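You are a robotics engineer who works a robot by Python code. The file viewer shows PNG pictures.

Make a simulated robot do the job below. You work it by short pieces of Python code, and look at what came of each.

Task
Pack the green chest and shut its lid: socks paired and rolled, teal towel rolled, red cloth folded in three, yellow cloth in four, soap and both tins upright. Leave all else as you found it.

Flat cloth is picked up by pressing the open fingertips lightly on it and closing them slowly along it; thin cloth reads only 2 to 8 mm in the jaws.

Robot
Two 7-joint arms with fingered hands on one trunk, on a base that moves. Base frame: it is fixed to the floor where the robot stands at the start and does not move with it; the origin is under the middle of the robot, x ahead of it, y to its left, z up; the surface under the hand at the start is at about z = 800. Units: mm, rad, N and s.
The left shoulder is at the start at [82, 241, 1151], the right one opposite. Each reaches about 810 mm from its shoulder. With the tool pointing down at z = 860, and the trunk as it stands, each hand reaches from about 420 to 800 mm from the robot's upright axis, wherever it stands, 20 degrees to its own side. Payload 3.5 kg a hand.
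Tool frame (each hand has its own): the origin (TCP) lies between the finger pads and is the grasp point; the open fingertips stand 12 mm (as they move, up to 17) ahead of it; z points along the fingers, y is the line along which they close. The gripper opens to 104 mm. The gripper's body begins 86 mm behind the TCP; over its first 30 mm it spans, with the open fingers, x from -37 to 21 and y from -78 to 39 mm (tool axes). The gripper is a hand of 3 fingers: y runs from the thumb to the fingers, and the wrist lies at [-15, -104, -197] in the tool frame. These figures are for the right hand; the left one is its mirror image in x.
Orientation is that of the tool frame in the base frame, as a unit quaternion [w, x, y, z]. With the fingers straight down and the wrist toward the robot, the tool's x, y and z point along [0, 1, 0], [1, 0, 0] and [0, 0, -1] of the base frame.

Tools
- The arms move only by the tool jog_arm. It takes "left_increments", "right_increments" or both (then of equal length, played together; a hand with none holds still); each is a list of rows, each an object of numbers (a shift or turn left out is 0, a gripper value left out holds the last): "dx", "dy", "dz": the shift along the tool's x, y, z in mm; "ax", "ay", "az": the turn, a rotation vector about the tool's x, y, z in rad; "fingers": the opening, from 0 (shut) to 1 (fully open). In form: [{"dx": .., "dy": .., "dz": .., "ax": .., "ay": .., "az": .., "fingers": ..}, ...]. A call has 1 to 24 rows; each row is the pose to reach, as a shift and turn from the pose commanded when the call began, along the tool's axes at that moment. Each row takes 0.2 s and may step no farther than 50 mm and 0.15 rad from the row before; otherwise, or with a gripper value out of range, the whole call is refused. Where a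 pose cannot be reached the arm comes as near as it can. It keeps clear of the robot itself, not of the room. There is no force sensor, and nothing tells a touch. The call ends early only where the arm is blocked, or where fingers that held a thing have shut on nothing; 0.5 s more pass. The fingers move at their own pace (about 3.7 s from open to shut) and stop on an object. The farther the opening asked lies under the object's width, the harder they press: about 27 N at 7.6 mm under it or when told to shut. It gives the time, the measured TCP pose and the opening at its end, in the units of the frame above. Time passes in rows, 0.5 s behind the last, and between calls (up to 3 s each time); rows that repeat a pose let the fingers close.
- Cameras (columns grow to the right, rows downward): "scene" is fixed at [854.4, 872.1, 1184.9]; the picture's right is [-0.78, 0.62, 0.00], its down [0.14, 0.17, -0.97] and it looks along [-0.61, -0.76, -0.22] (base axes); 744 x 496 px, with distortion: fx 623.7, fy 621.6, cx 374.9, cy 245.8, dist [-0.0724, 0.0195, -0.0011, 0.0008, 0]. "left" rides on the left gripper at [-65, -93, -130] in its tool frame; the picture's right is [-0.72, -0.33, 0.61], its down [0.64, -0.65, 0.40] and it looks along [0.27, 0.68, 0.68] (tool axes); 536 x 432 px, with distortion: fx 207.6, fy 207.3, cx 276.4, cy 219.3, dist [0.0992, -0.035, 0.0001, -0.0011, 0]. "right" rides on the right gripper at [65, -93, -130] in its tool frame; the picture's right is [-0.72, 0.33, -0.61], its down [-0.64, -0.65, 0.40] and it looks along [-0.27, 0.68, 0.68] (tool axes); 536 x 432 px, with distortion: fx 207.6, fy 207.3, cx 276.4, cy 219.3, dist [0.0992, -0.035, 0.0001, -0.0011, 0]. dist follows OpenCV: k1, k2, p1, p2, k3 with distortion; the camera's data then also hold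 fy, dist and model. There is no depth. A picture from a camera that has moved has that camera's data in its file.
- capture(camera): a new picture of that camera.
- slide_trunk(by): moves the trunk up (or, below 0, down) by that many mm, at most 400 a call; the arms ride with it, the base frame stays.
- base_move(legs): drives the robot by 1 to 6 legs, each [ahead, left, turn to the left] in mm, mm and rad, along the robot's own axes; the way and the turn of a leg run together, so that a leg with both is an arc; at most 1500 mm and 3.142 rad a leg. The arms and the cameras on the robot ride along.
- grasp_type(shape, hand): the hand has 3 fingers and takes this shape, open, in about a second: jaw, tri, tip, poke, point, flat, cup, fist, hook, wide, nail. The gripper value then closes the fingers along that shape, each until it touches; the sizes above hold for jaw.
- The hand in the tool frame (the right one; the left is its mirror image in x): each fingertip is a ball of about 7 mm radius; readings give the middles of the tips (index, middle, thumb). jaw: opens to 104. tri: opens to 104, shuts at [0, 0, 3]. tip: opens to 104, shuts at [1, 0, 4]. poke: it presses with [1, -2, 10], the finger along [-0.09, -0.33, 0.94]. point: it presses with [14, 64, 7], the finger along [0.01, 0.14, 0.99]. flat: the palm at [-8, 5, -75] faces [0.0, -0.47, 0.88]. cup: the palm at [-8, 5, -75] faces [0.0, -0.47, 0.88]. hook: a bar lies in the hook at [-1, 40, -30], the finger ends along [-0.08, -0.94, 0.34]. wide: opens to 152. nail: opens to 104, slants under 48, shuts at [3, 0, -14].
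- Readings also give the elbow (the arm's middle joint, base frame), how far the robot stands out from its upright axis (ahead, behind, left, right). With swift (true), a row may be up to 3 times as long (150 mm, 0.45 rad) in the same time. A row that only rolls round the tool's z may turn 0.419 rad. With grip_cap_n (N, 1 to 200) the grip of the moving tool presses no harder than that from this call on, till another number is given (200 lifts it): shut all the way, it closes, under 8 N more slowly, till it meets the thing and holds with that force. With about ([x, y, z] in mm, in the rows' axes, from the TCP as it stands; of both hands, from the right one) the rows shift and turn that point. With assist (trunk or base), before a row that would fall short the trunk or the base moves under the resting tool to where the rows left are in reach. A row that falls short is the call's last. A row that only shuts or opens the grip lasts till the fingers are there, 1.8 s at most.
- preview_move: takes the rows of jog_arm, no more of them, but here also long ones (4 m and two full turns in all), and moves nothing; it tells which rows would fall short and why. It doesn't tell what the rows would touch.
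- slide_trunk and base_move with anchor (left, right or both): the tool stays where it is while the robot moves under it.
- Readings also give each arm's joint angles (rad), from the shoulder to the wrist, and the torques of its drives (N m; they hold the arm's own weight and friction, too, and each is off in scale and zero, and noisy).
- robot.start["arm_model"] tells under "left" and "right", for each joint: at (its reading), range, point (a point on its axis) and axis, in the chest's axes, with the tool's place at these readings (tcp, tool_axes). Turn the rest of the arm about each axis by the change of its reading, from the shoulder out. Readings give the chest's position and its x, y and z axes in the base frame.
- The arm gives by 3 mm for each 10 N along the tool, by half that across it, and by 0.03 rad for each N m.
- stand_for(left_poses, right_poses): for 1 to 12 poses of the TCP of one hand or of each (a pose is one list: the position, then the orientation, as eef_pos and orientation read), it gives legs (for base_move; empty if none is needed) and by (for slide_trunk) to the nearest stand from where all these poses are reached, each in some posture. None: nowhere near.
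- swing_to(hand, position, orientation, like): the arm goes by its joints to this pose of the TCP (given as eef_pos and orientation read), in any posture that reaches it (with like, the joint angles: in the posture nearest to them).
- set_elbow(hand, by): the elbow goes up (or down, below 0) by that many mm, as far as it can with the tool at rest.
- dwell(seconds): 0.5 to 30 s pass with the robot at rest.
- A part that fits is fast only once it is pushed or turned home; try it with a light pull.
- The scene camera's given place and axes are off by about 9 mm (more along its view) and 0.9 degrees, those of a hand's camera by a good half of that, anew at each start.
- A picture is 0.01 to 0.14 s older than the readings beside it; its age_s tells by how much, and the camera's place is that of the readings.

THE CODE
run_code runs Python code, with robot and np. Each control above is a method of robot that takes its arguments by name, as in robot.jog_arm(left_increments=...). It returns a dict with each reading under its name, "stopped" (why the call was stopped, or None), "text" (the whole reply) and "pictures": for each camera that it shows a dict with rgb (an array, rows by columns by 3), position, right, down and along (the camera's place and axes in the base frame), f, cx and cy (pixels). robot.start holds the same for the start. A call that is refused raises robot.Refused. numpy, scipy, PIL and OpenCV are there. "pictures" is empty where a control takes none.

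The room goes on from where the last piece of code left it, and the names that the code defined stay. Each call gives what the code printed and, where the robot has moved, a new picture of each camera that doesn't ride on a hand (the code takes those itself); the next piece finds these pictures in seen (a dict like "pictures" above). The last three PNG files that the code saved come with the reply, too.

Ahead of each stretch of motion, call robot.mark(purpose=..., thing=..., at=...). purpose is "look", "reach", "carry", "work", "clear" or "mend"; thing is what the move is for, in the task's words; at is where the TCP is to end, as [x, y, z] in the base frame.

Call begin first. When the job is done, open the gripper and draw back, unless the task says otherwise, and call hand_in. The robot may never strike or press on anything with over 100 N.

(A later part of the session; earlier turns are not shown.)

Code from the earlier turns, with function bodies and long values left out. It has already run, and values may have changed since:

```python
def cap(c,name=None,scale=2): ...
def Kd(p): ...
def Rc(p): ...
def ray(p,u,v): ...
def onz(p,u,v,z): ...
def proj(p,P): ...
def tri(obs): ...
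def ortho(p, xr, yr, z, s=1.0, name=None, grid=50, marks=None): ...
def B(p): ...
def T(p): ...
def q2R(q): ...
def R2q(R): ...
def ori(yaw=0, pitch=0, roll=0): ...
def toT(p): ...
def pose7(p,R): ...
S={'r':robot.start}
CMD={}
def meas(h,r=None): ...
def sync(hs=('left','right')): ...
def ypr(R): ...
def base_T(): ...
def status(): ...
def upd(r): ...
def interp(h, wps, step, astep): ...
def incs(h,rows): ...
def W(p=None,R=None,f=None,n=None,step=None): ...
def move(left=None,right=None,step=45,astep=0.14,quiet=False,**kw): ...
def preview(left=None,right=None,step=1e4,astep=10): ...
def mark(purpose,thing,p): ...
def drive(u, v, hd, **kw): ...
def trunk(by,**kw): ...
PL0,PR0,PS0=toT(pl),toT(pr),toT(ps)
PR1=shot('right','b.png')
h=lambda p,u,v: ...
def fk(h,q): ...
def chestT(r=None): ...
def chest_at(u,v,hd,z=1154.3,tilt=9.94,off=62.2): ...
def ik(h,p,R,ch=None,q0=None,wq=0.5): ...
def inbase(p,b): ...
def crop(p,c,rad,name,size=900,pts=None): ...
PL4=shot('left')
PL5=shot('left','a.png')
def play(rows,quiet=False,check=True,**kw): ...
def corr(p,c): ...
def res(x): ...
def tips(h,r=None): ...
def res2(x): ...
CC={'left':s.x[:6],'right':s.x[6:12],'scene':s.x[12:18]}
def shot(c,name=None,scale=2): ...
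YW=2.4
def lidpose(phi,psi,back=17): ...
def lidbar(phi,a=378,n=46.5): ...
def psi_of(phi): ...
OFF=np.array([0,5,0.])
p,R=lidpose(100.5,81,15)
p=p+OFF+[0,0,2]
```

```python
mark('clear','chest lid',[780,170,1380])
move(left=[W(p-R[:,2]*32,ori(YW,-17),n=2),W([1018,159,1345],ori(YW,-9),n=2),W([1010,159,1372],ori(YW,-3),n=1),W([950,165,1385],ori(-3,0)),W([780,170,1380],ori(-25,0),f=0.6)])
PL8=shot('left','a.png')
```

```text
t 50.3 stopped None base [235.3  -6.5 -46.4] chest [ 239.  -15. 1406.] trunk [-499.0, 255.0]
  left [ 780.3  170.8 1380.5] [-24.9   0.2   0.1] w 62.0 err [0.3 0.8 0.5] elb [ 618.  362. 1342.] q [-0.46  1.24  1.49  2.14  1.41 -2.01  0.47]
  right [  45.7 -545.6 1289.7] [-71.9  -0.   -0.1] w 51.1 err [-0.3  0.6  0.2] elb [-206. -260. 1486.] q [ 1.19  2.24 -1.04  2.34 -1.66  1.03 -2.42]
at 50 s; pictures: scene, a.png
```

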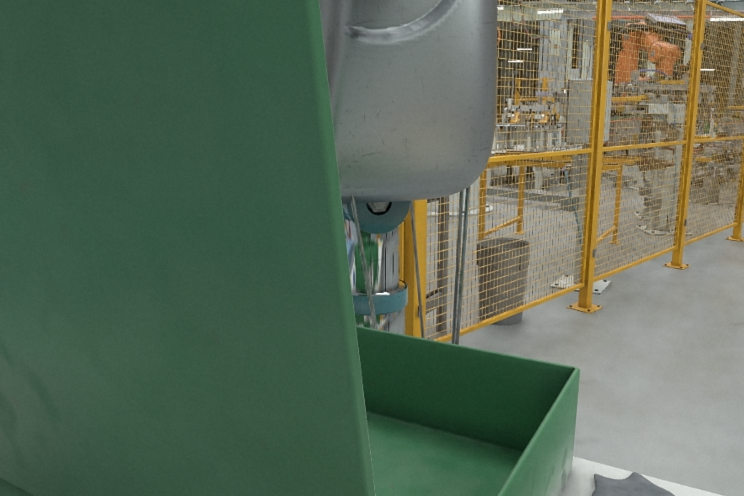

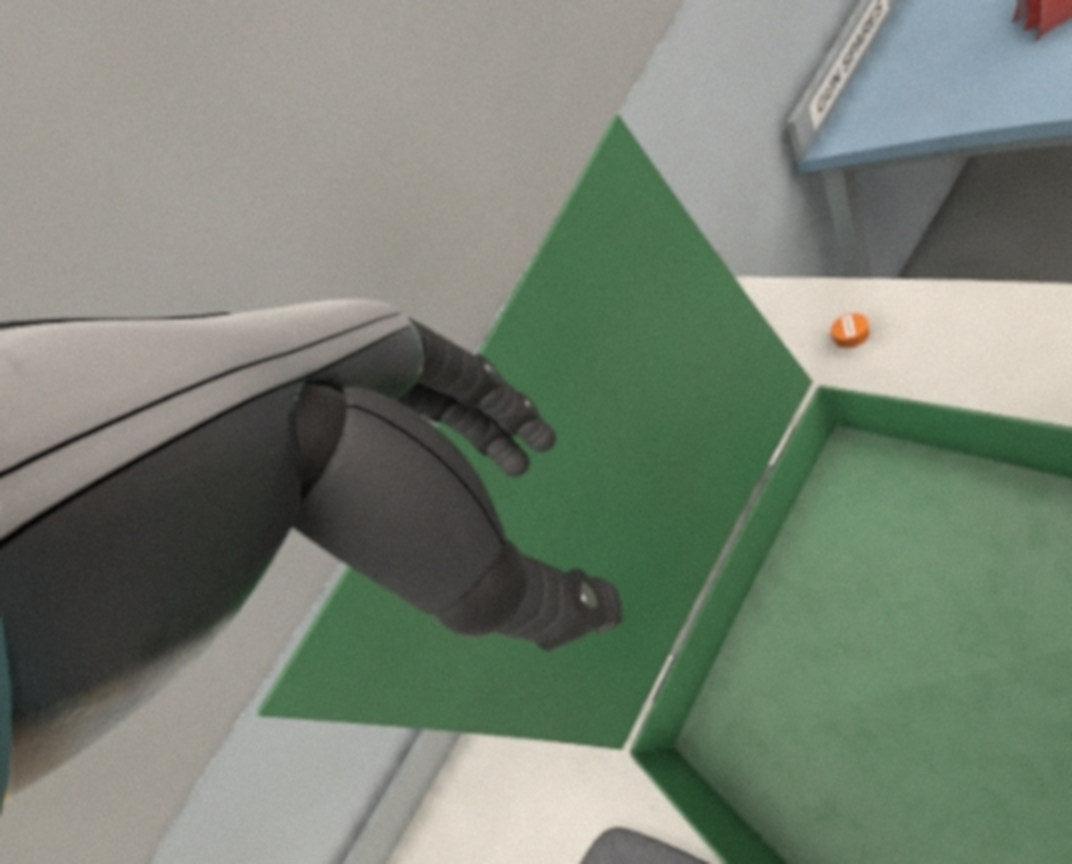

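```python
mark('carry','soap',[800,-60,830])
drive(190,-20,0)
trunk(-250)
move(right=[W([620,-330,1030],ori(0,0)),W([740,-130,1010],ori(2.4,0))])
PR6=shot('right','a.png')
ortho(PR6,(420,1050),(-400,430),923,1.5,'b.png',50,marks=[[903.6,-118],[486.6,-136],[878.7,415],[466,400]]);
```

```text
t 53.2 stopped None base [188.7 -20.6  -1.2] chest [ 196.  -23. 1406.] trunk [-501.0, 254.0]
  left [ 445.9  491.  1380.2] [20.1 -0.   0.1] w 62.0 err [0. 0. 0.] elb [ 197.  512. 1343.] q [-0.46  1.24  1.49  2.14  1.41 -2.01  0.47]
  right [ 434.7 -534.6 1289.8] [-26.8  -0.1  -0.1] w 51.1 err [0. 0. 0.] elb [  56. -512. 1486.] q [ 1.19  2.24 -1.04  2.34 -1.66  1.03 -2.42]
t 57.0 stopped None base [188.5 -20.7  -1.2] chest [ 249.  -25. 1156.] trunk [-251.0, 504.0]
  left [ 446.5  491.  1130.8] [20.1  0.2  0.2] w 62.0 err [0. 0. 0.] elb [ 201.  503. 1089.] q [-0.63  1.14  1.88  2.2   1.55 -2.01  0.43]
  right [ 435.5 -534.8 1040.1] [-26.9  -0.    0. ] w 51.1 err [0. 0. 0.] elb [  64. -451. 1285.] q [ 1.21  2.55 -1.07  2.42 -1.48  0.78 -2.59]
t 60.1 stopped None base [188.6 -20.7  -1.2] chest [ 249.  -25. 1156.] trunk [-251.0, 504.0]
  left [ 445.8  490.5 1130.6] [20.1  0.2  0.2] w 62.0 err [-0.7 -0.5 -0.2] elb [ 201.  503. 1088.] q [-0.63  1.14  1.88  2.2   1.55 -2.01  0.43]
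  right [ 739.  -129.5 1008.6] [ 2.5 -0.1 -0.1] w 51.1 err [-1.   0.5 -1.4] elb [ 536. -383. 1091.] q [ 1.47  0.46 -1.05  1.86 -2.32  1.74 -2.09]
at 60 s; pictures: scene, a.png, b.png
```

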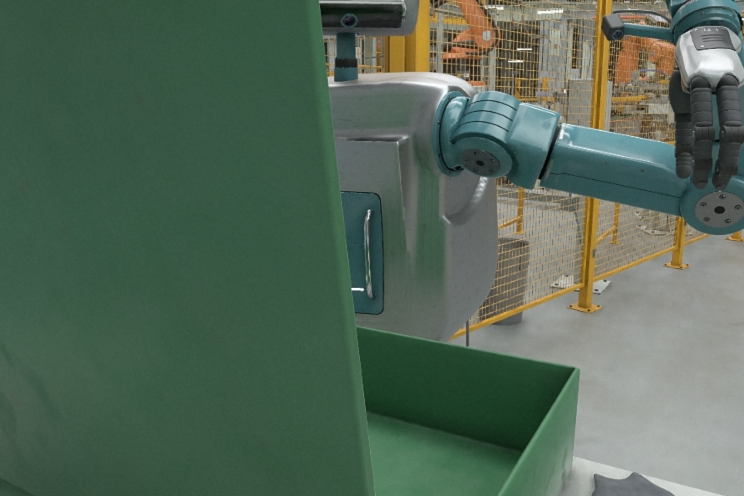

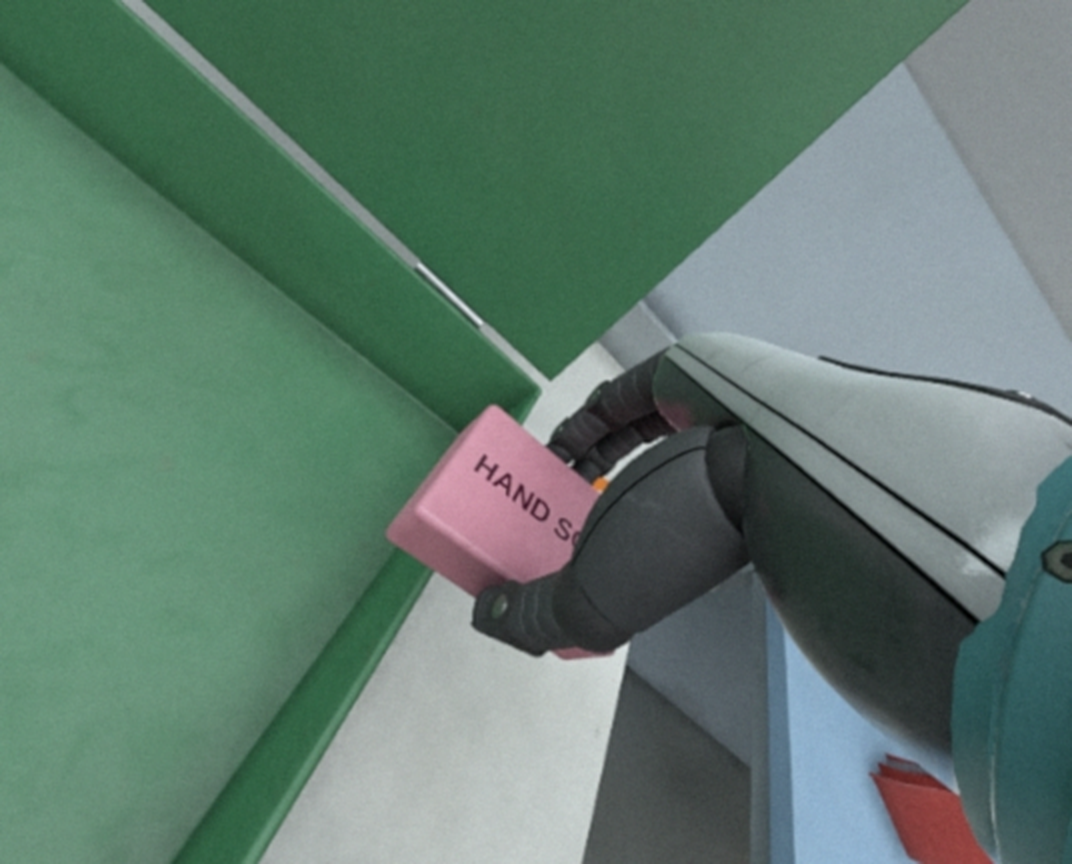

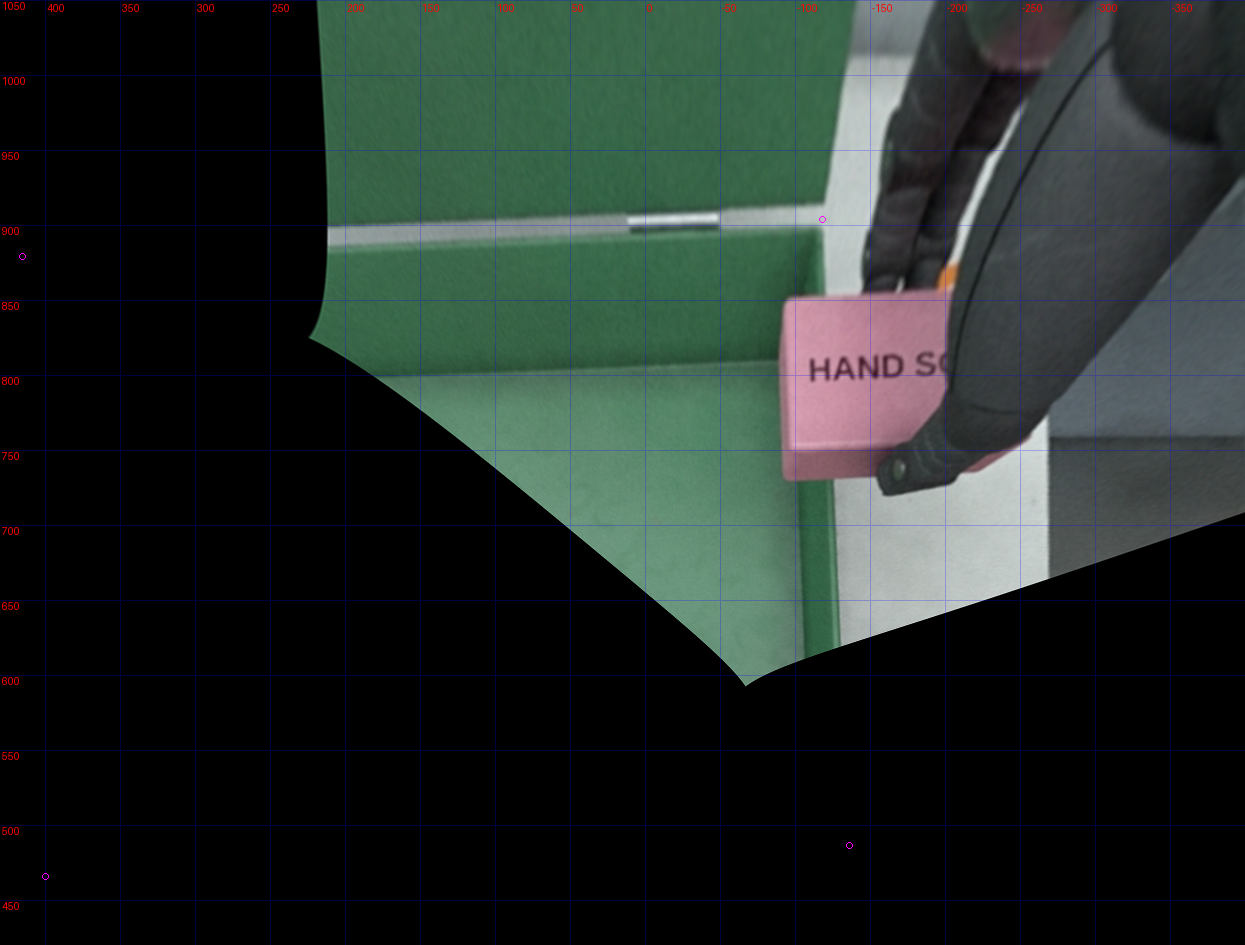

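```python
mark('carry','soap',[822,-58,828])
R0=ori(2.4,0)
move(right=[W([805,-62,985],R0),W([822,-58,930],R0),W([822,-58,845],R0),W([822,-58,832],R0,n=1),W([822,-58,828],R0,n=1)])
print(S['r']['right_joint torques'])
PR7=shot('right','a.png')
```

```text
t 62.4 stopped None base [188.6 -20.7  -1.2] chest [ 249.  -24. 1157.] trunk [-251.0, 504.0]
  left [ 445.7  490.9 1130.3] [20.1  0.1  0. ] w 62.0 err [-0.8 -0.  -0.5] elb [ 200.  502. 1089.] q [-0.63  1.13  1.87  2.2   1.55 -2.01  0.43]
  right [820.4 -56.6 826.9] [2.5 0.1 0.1] w 51.1 err [-1.6  1.4 -1.1] elb [ 544. -296. 1043.] q [ 1.35  0.18 -1.39  1.22 -2.53  1.19 -2.07]
[15.92, -0.6, 5.03, 1.39, -0.51, 0.02, 0.04]
at 62 s; pictures: scene, a.png
```

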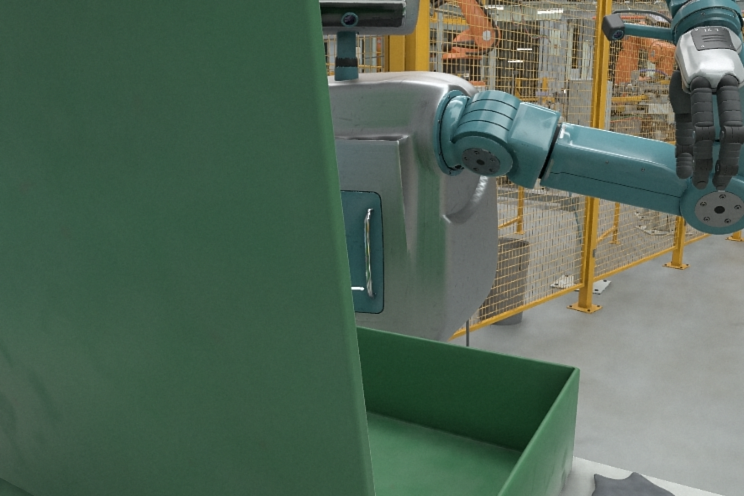

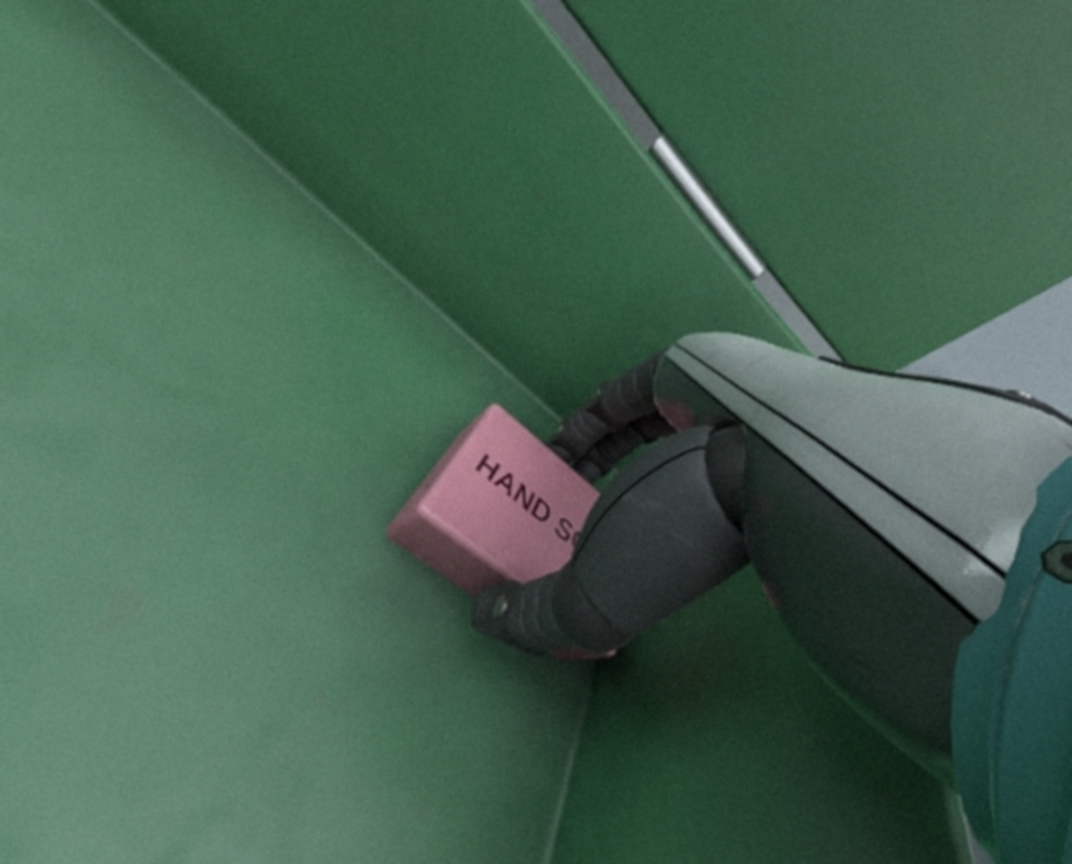

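```python
mark('clear','soap',[815,-65,975])
move(right=[W([822,-58,826.5],R0,n=1),W(f=0.7,n=1),W([818,-60,975],R0)],quiet=True)
PR8=shot('right')
mark('reach','orange tin',[950,-268,825])
move(right=[W([860,-230,975],R0,f=0.8),W([915,-285,920],ori(0,8))])
PR9=shot('right','a.png');crop(PR8,(250,270),80,'b.png');co=crop(PR9,[950,-268,820],40,'c.png')
```

```text
t 66.9 stopped None base [188.6 -20.7  -1.2] chest [ 249.  -24. 1157.] trunk [-251.0, 504.0]
  left [ 445.7  491.  1130.4] [20.1  0.1  0. ] w 62.0 err [-0.9 -0.  -0.4] elb [ 201.  503. 1088.] q [-0.63  1.14  1.88  2.2   1.55 -2.01  0.43]
  right [ 914.  -284.4  918.2] [ 0.2  7.5 -0.2] w 83.5 err [-1.   0.6 -1.8] elb [ 524. -404. 1086.] q [ 1.45  0.54 -1.19  1.1  -2.29  0.97 -2.56]
at 67 s; pictures: scene, a.png, b.png, c.png
```

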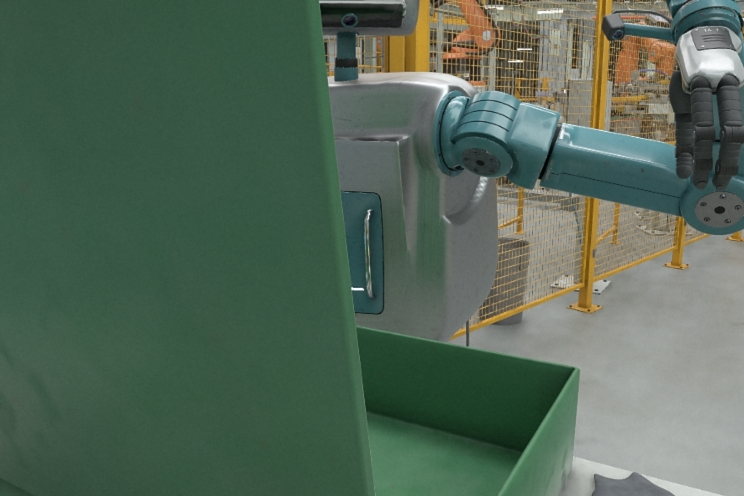

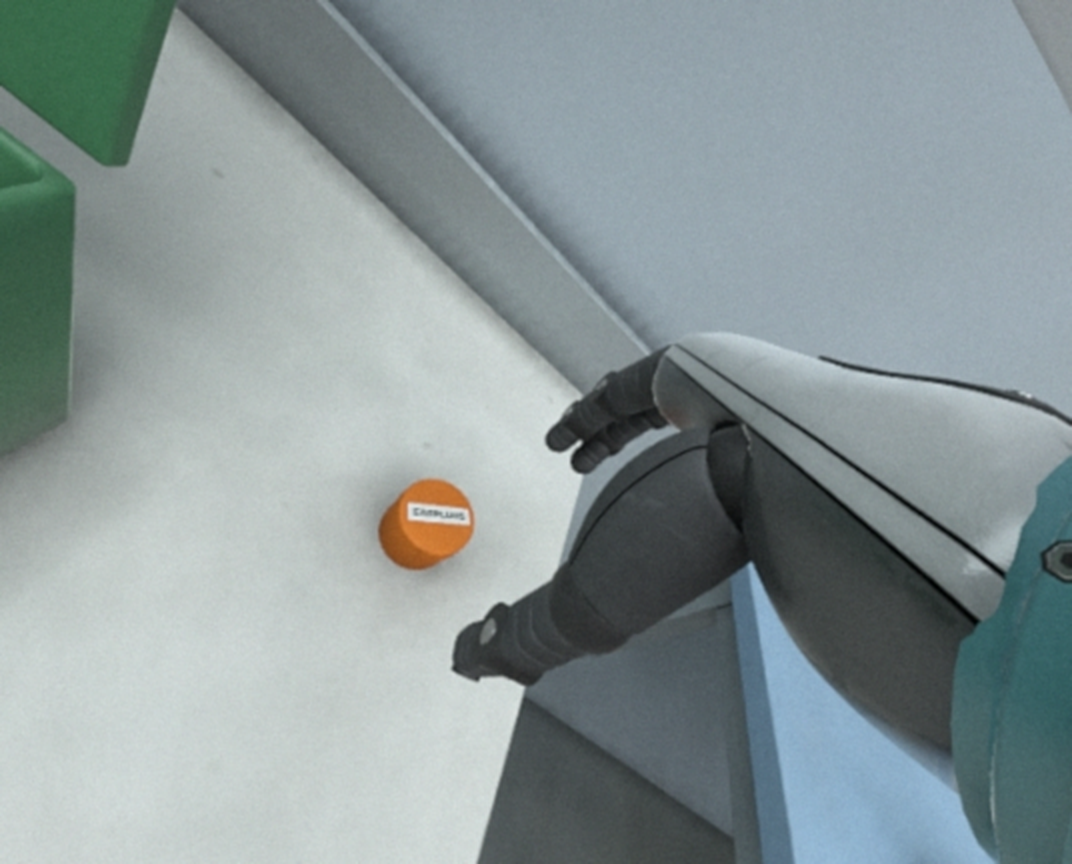

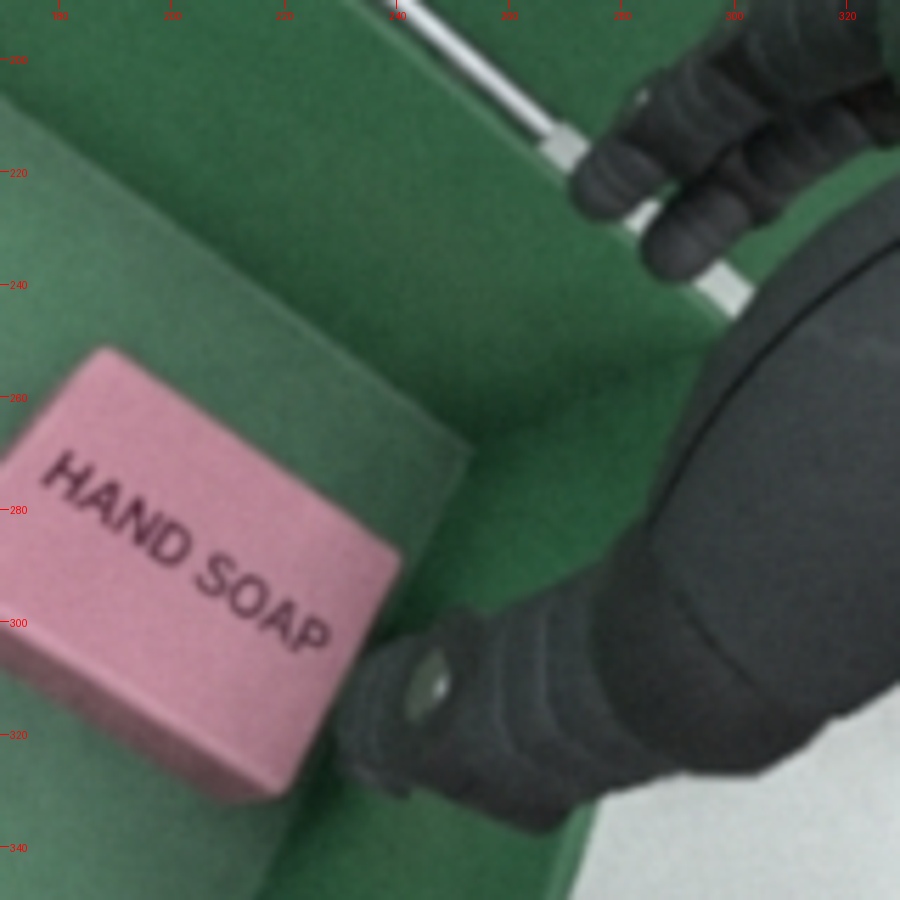

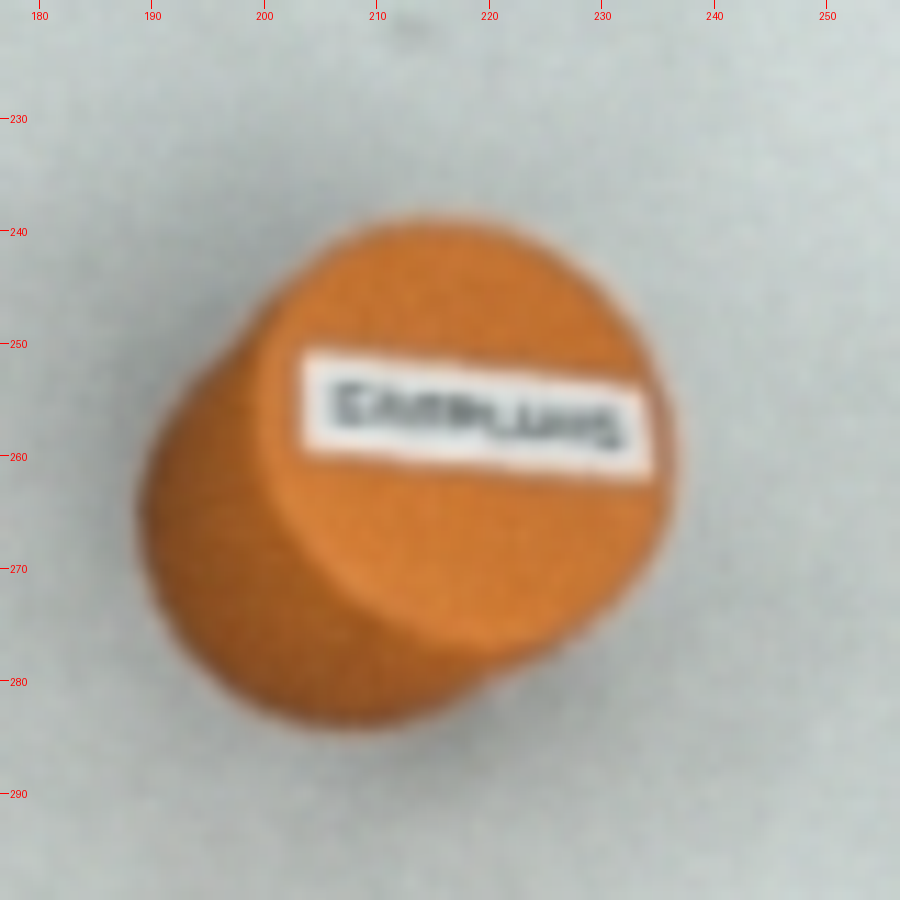

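```python
cR=lambda p:corr(p,CC['right']);cL=lambda p:corr(p,CC['left'])
g=lambda p,u,v:(p,u/2-.25,v/2-.25)
print(tri([(PR9,*co(478,420)),(cR(PR0),190+615/8-.5,90+630/8-.5),g(PL8,849,327),g(cL(PL5),745,260)]))
for z in(835,840,845):
    P=np.array([onz(PR9,*co(*a),z) for a in[(440,214),(678,450),(500,652),(256,400)]]);print(z,P.mean(0).round(1),np.linalg.norm(P[0]-P[2]),np.linalg.norm(P[1]-P[3]))
print([onz(PR9,*co(*a),802).round(1) for a in[(138,510),(350,733),(200,670)]])
print('blue',tri([(cR(PR0),200+440/11-.5,230+435/11-.5),g(cL(PL4),965,328),g(cR(PR1),535,822)]))
ortho(cR(PR0),(480,660),(-320,-140),828,4,'a.png',20);
```

```text
(array([ 946.21558887, -265.20958963,  831.47311978]), [array([-0.9,  0.8]), array([ 0.3, -0. ]), array([-0.1, -0.2]), array([-0.3,  0.3])])
835 [ 944.6 -264.9  835. ] 47.21321093047624 46.53553918636574
840 [ 941.2 -263.8  840. ] 46.06789769507429 45.406665129797325
845 [ 937.7 -262.7  845. ] 44.92258445967255 44.27779107322891
[array([ 935.6, -246.8,  802. ]), array([ 928.5, -278.4,  802. ]), array([ 925.2, -261.5,  802. ])]
blue (array([ 563.94302983, -220.74373774,  843.14373214]), [array([ 0.5, -0.3]), array([ 0.7, -0.1]), array([-0.4, -0.5])])
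at 67 s; pictures: a.png
```

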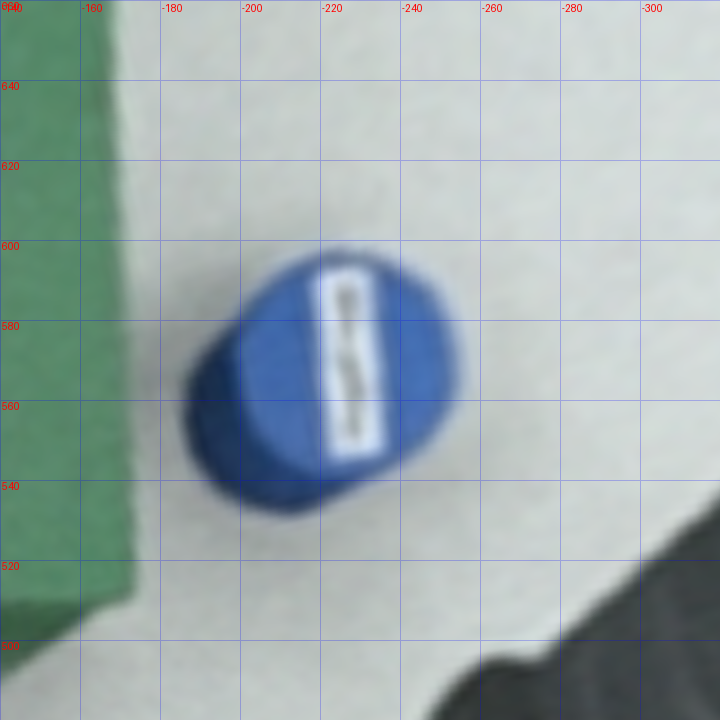

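```python
R9=ori(0,9)
mark('reach','orange tin',[947,-264,824])
move(right=[W([941,-265,865],R9,f=0.68),W([947.5,-264,824.5],R9,n=3),W(f=0.3,n=1)],grip_cap_n=12)
PR10=shot('right','a.png');print(tips('right').round(1))
```

```text
t 69.8 stopped None base [188.6 -20.7  -1.2] chest [ 249.  -24. 1156.] trunk [-251.0, 504.0]
  left [ 445.7  490.9 1130.4] [20.1  0.1  0. ] w 62.0 err [-0.8 -0.  -0.4] elb [ 201.  503. 1088.] q [-0.63  1.14  1.88  2.2   1.55 -2.01  0.43]
  right [ 945.5 -263.2  823.1] [ 0.2  8.9 -0.1] w 38.2 err [-2.   0.8 -1.4] elb [ 542. -332. 1055.] q [ 1.37  0.29 -1.23  0.64 -2.3   0.67 -2.67]
[[ 970.  -257.6  822.2]
 [ 972.3 -274.4  822.7]
 [ 915.5 -263.1  815.3]]
at 70 s; pictures: scene, a.png
```

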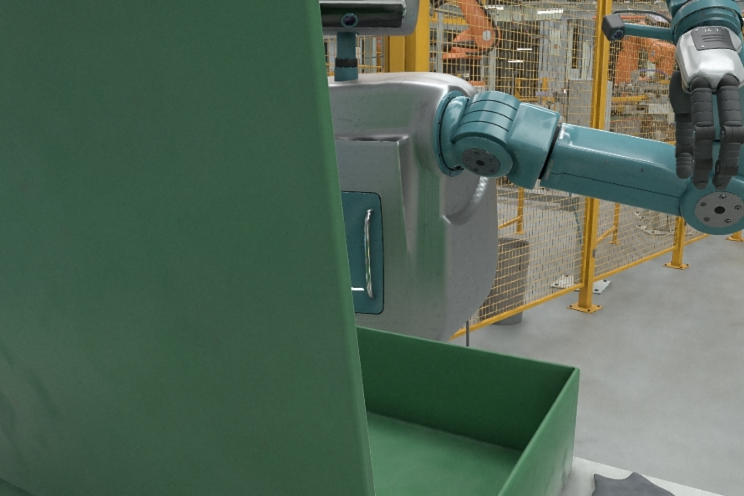

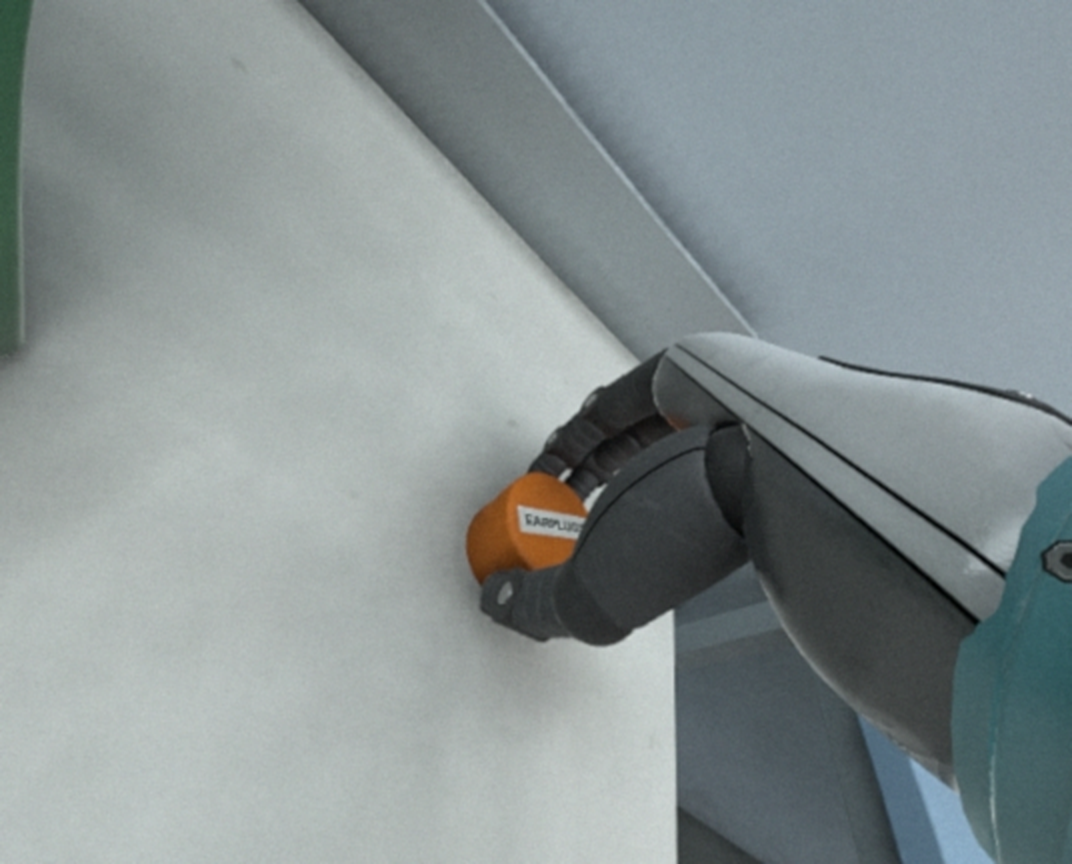

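```python
mark('carry','orange tin',[730,-72,829])
move(right=[W([940,-264,850],R9,n=2),W([850,-240,960],R9),W([760,-130,980],R9),W([730,-72,950],R9),W([730,-72,845],R9),W([730,-72,833],R9,n=1),W([730,-72,829],R9,n=1)])
PR11=shot('right','a.png')
```

```text
t 73.5 stopped None base [188.6 -20.7  -1.2] chest [ 249.  -24. 1156.] trunk [-251.0, 504.0]
  left [ 445.9  491.  1130.3] [20.1  0.1  0. ] w 62.0 err [-0.6  0.  -0.5] elb [ 201.  503. 1088.] q [-0.63  1.14  1.88  2.2   1.55 -2.01  0.43]
  right [728.  -71.3 828.3] [ 0.3  8.9 -0.2] w 38.6 err [-2.   0.7 -0.7] elb [ 523. -356. 1025.] q [ 1.28  0.38 -1.52  1.81 -2.81  1.44 -1.68]
at 73 s; pictures: scene, a.png
```

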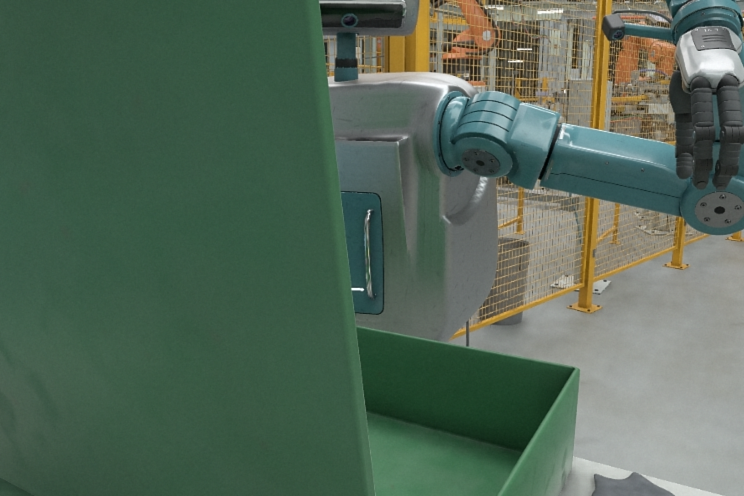

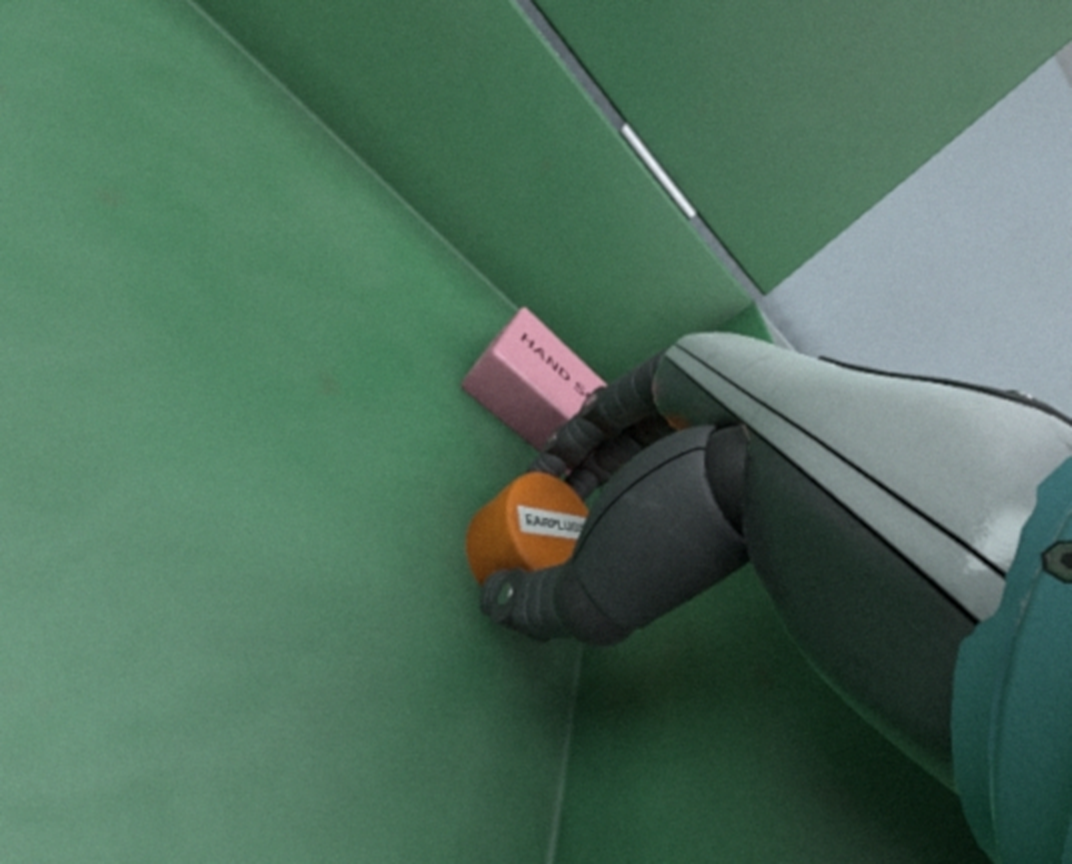

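```python
mark('clear','orange tin',[725,-75,965])
move(right=[W([730,-72,828],R9,n=1),W(f=0.62,n=1),W([726,-74,965],ori(5,4))],quiet=True)
PR12=shot('right')
Rb=ori(45,0)
mark('reach','blue tin',[563,-220,828])
move(right=[W([640,-200,975],ori(30,0),f=0.8),W([563,-221,900],Rb)])
PR13=shot('right','a.png');crop(PR12,(230,280),100,'b.png')
ortho(PR13,(480,660),(-320,-140),843,4,'c.png',20);
```

```text
t 77.8 stopped None base [188.6 -20.7  -1.2] chest [ 249.  -24. 1157.] trunk [-251.0, 504.0]
  left [ 445.9  491.2 1130.1] [20.1 -0.   0.1] w 62.0 err [-0.6  0.2 -0.7] elb [ 200.  502. 1089.] q [-0.63  1.13  1.87  2.2   1.55 -2.01  0.43]
  right [ 561.1 -220.7  899.2] [45.   0.2  0.2] w 84.2 err [-1.9  0.3 -0.8] elb [ 358. -549. 1106.] q [ 1.23  1.28 -1.27  2.48 -2.08  0.96 -2.69]
at 78 s; pictures: scene, a.png, b.png, c.png
```

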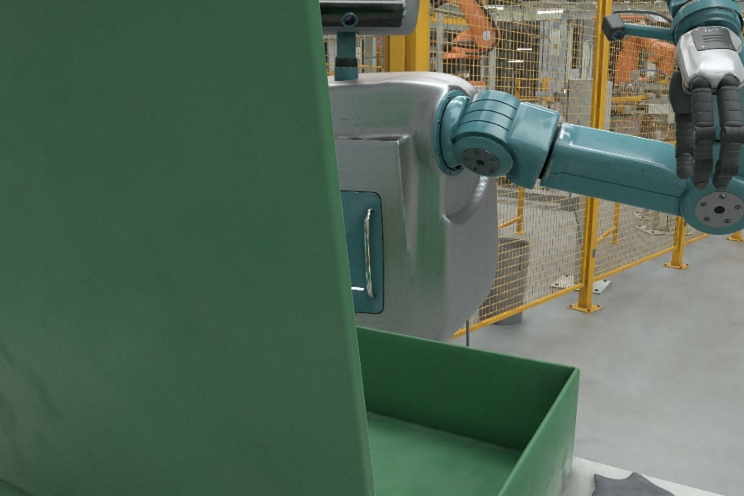

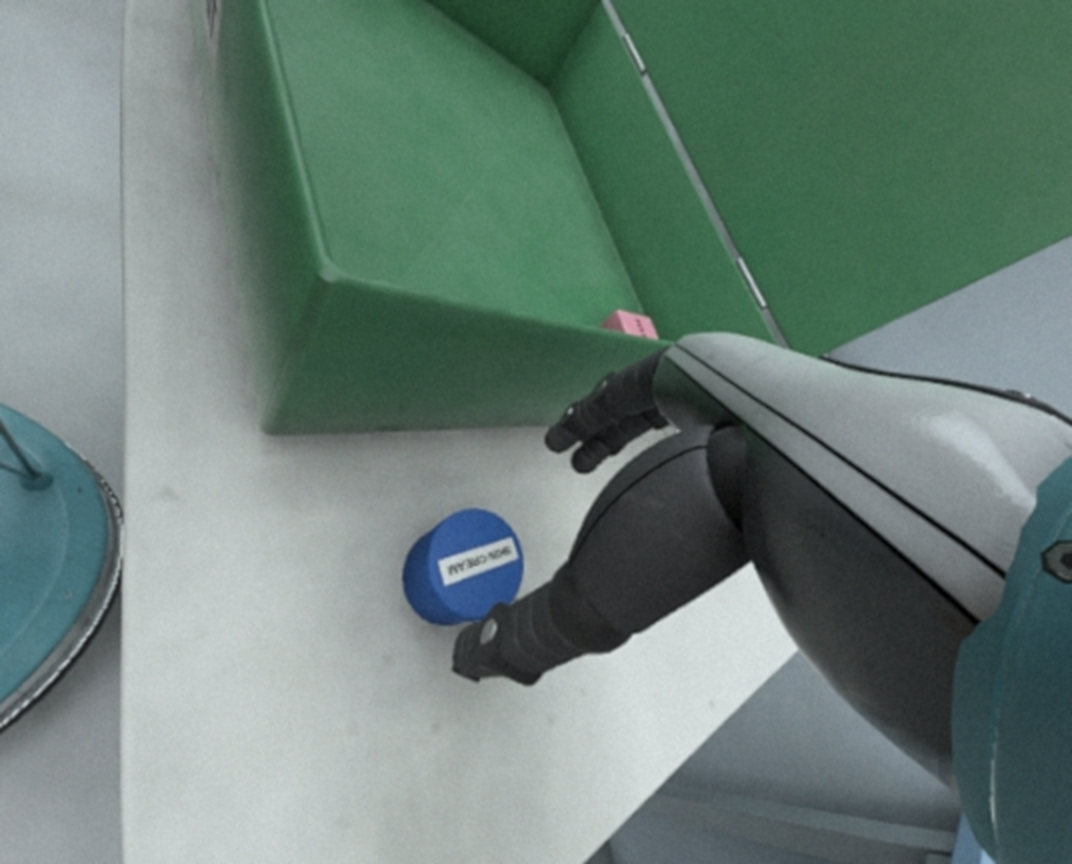

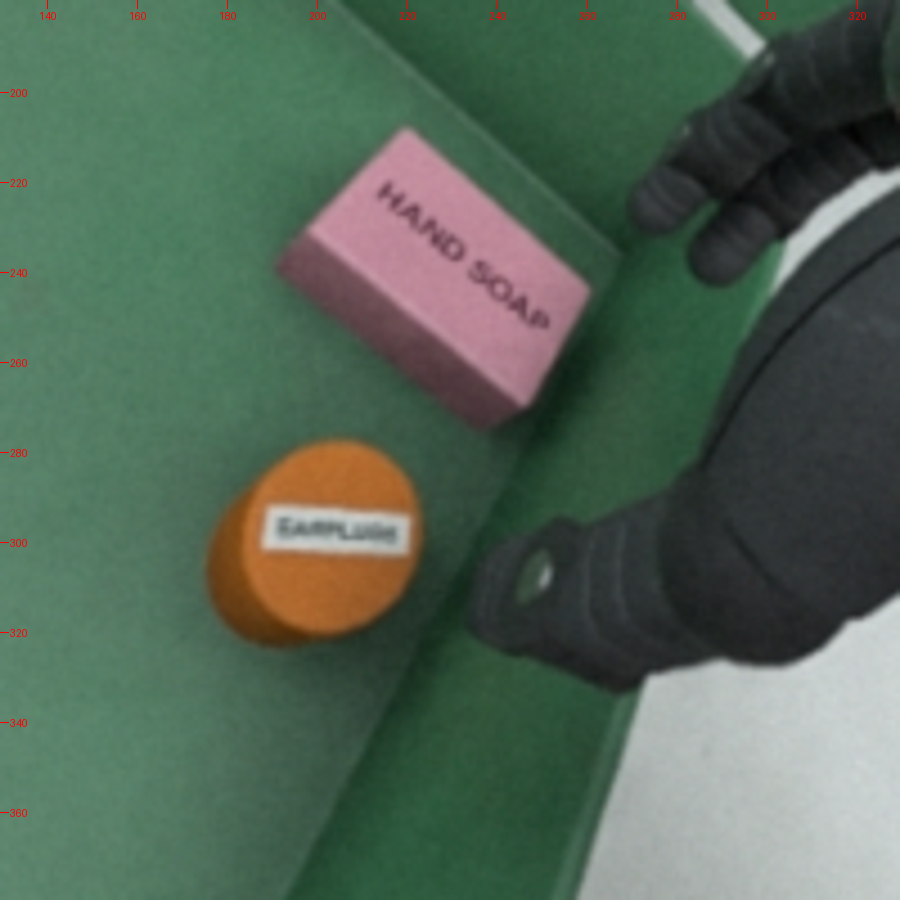

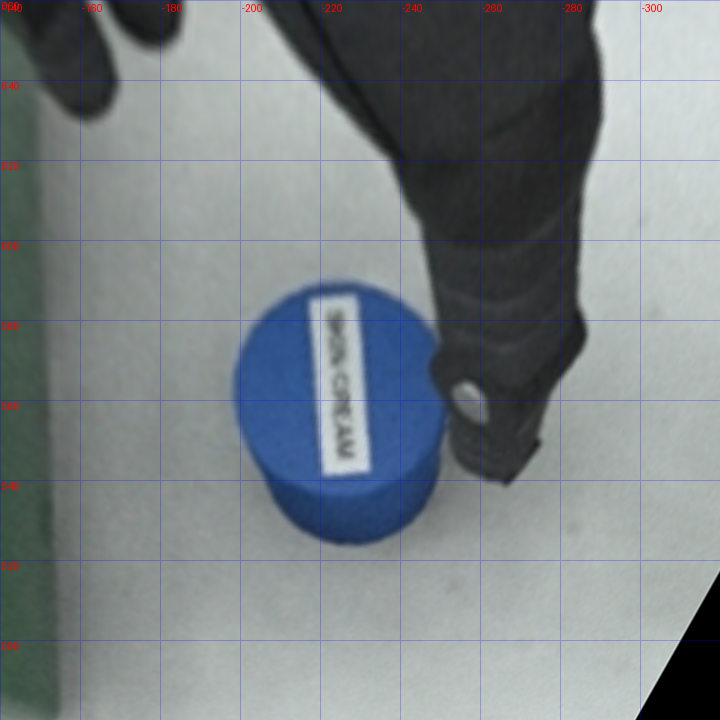

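```python
move(right=[W([567,-223.5,855],Rb),W([567,-223.5,826],Rb,n=2),W(f=0.35,n=1)],grip_cap_n=14)
PR14=shot('right','a.png')
assert S['r']['right_grip_width']>40
mark('carry','blue tin',[632,-72,831])
Rb2=ori(10,0)
move(right=[W([567,-223.5,850],Rb,n=2),W([590,-215,975],ori(38,0)),W([630,-80,975],Rb2),W([632,-72,945],Rb2),W([632,-72,847],Rb2),W([632,-72,835],Rb2,n=1),W([632,-72,830.5],Rb2,n=1)])
PR15=shot('right','b.png')
```

```text
t 80.4 stopped None base [188.6 -20.7  -1.2] chest [ 249.  -25. 1157.] trunk [-251.0, 504.0]
  left [ 446.   491.  1130.2] [20.1  0.1  0. ] w 62.0 err [-0.5 -0.  -0.6] elb [ 200.  502. 1089.] q [-0.63  1.13  1.87  2.2   1.55 -2.01  0.43]
  right [ 565.4 -223.4  825.1] [44.9  0.1  0.2] w 47.6 err [-1.6  0.1 -0.9] elb [ 358. -542. 1077.] q [ 1.05  1.23 -1.36  2.35 -2.31  0.82 -2.69]
t 83.7 stopped None base [188.6 -20.7  -1.2] chest [ 249.  -24. 1156.] trunk [-251.0, 504.0]
  left [ 445.8  491.  1130.3] [20.1  0.1  0. ] w 62.0 err [-0.7  0.  -0.5] elb [ 201.  503. 1088.] q [-0.63  1.14  1.88  2.2   1.55 -2.01  0.43]
  right [630.3 -70.9 830.7] [10.2 -0.2  0.1] w 47.2 err [-1.7  1.1  0.2] elb [ 515. -384. 1033.] q [ 1.3   0.48 -1.57  2.11 -2.65  1.51 -1.7 ]
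at 84 s; pictures: scene, a.png, b.png
```

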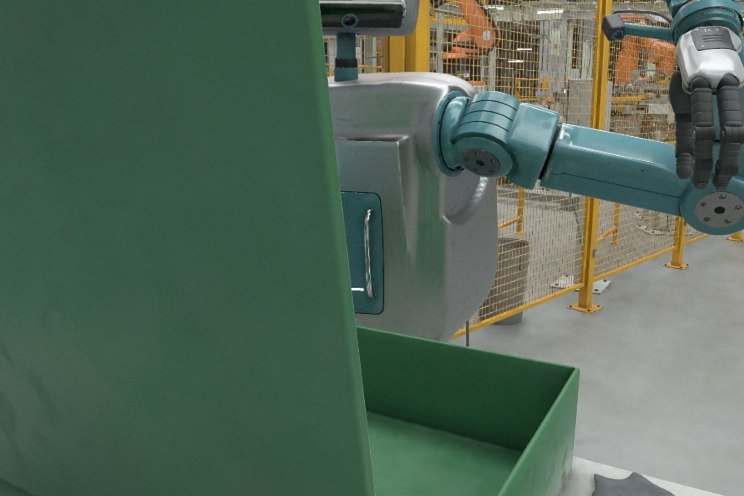

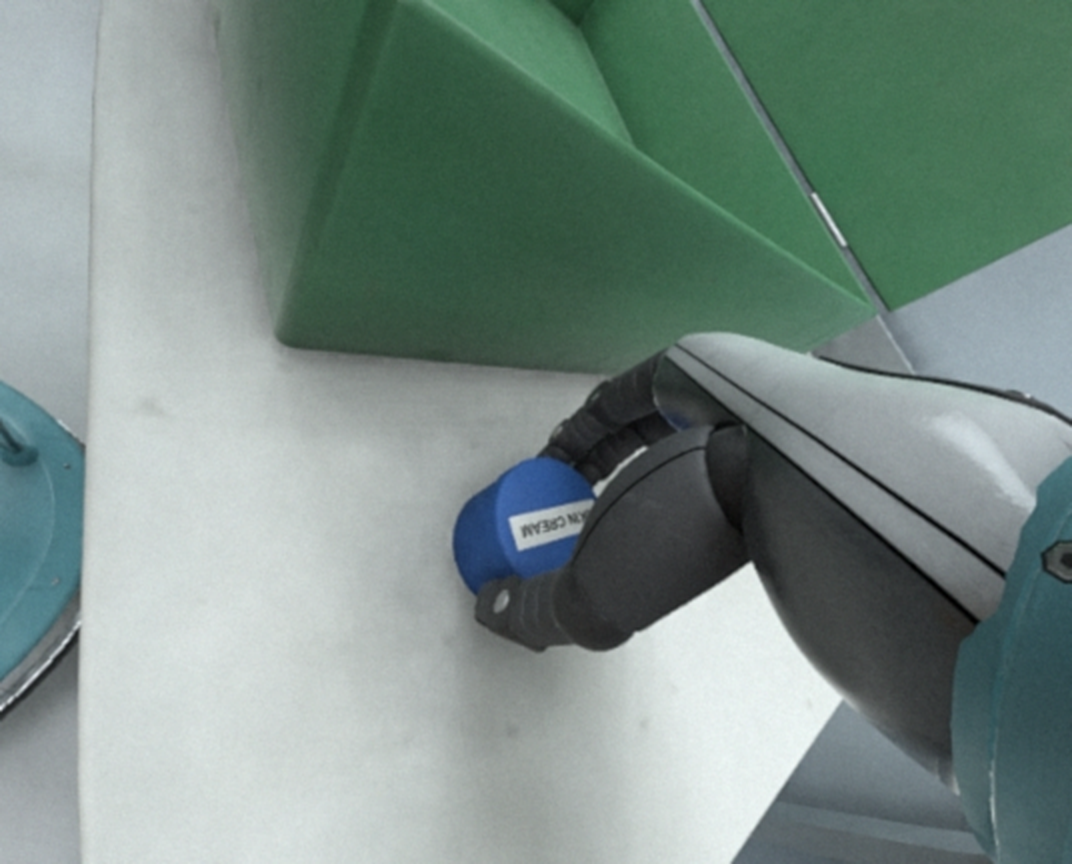

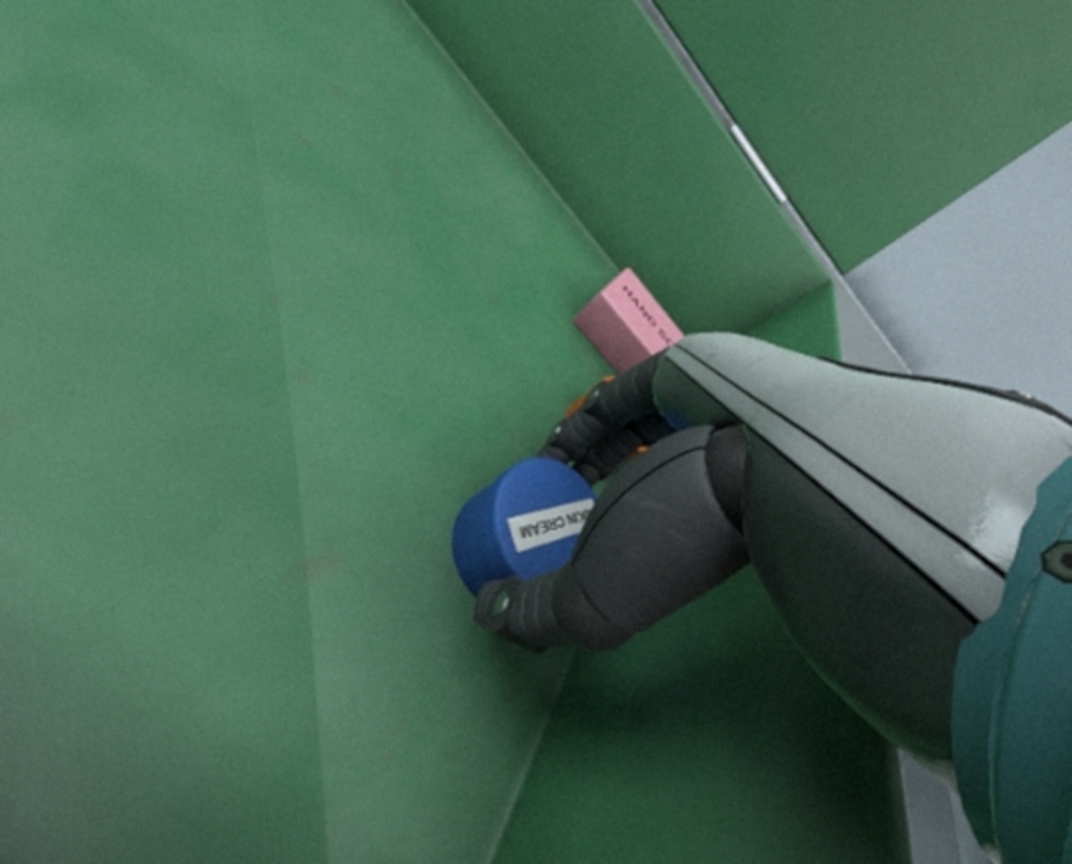

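```python
mark('clear','blue tin',[640,-70,990])
move(right=[W(f=0.72,n=1),W([632,-72,960],Rb2),W([650,-130,1050],ori(0,0),f=0.5)],quiet=True)
PR16=shot('right','a.png')
mark('reach','socks',[650,500,1050])
drive(170,620,0)
move(left=[W([640,900,1060],ori(0,0),f=0.5)])
PL9=shot('left');PR17=shot('right')
ortho(PL9,(400,1100),(350,1250),804,1.3,'b.png',50);ortho(PR17,(400,1100),(350,1250),804,1.3,'c.png',50);
```

```text
t 90.6 stopped None base [169.2 633.9   0.4] chest [ 229.  632. 1157.] trunk [-251.0, 504.0]
  left [ 411.4 1153.  1130.1] [21.7  0.1  0. ] w 62.0 err [0. 0. 0.] elb [ 166. 1157. 1088.] q [-0.63  1.14  1.88  2.2   1.55 -2.01  0.43]
  right [ 631.4  538.8 1049.3] [ 1.5 -0.2  0. ] w 51.1 err [0. 0. 0.] elb [ 515.  248. 1186.] q [ 1.84  0.59 -1.32  2.18 -1.99  1.74 -1.67]
t 93.0 stopped None base [169.2 634.1   0.4] chest [ 230.  632. 1157.] trunk [-251.0, 504.0]
  left [ 639.9  900.3 1059.4] [ 0.2 -0.2  0. ] w 51.5 err [-0.1  0.3 -0.6] elb [ 371. 1140. 1226.] q [-0.82  1.98  1.3   2.22  1.35 -1.32  1.09]
  right [ 631.5  538.7 1049.2] [ 1.5 -0.2  0. ] w 51.1 err [ 0.1 -0.  -0.1] elb [ 515.  248. 1186.] q [ 1.84  0.59 -1.32  2.18 -1.99  1.74 -1.67]
at 93 s; pictures: scene, a.png, b.png, c.png
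```

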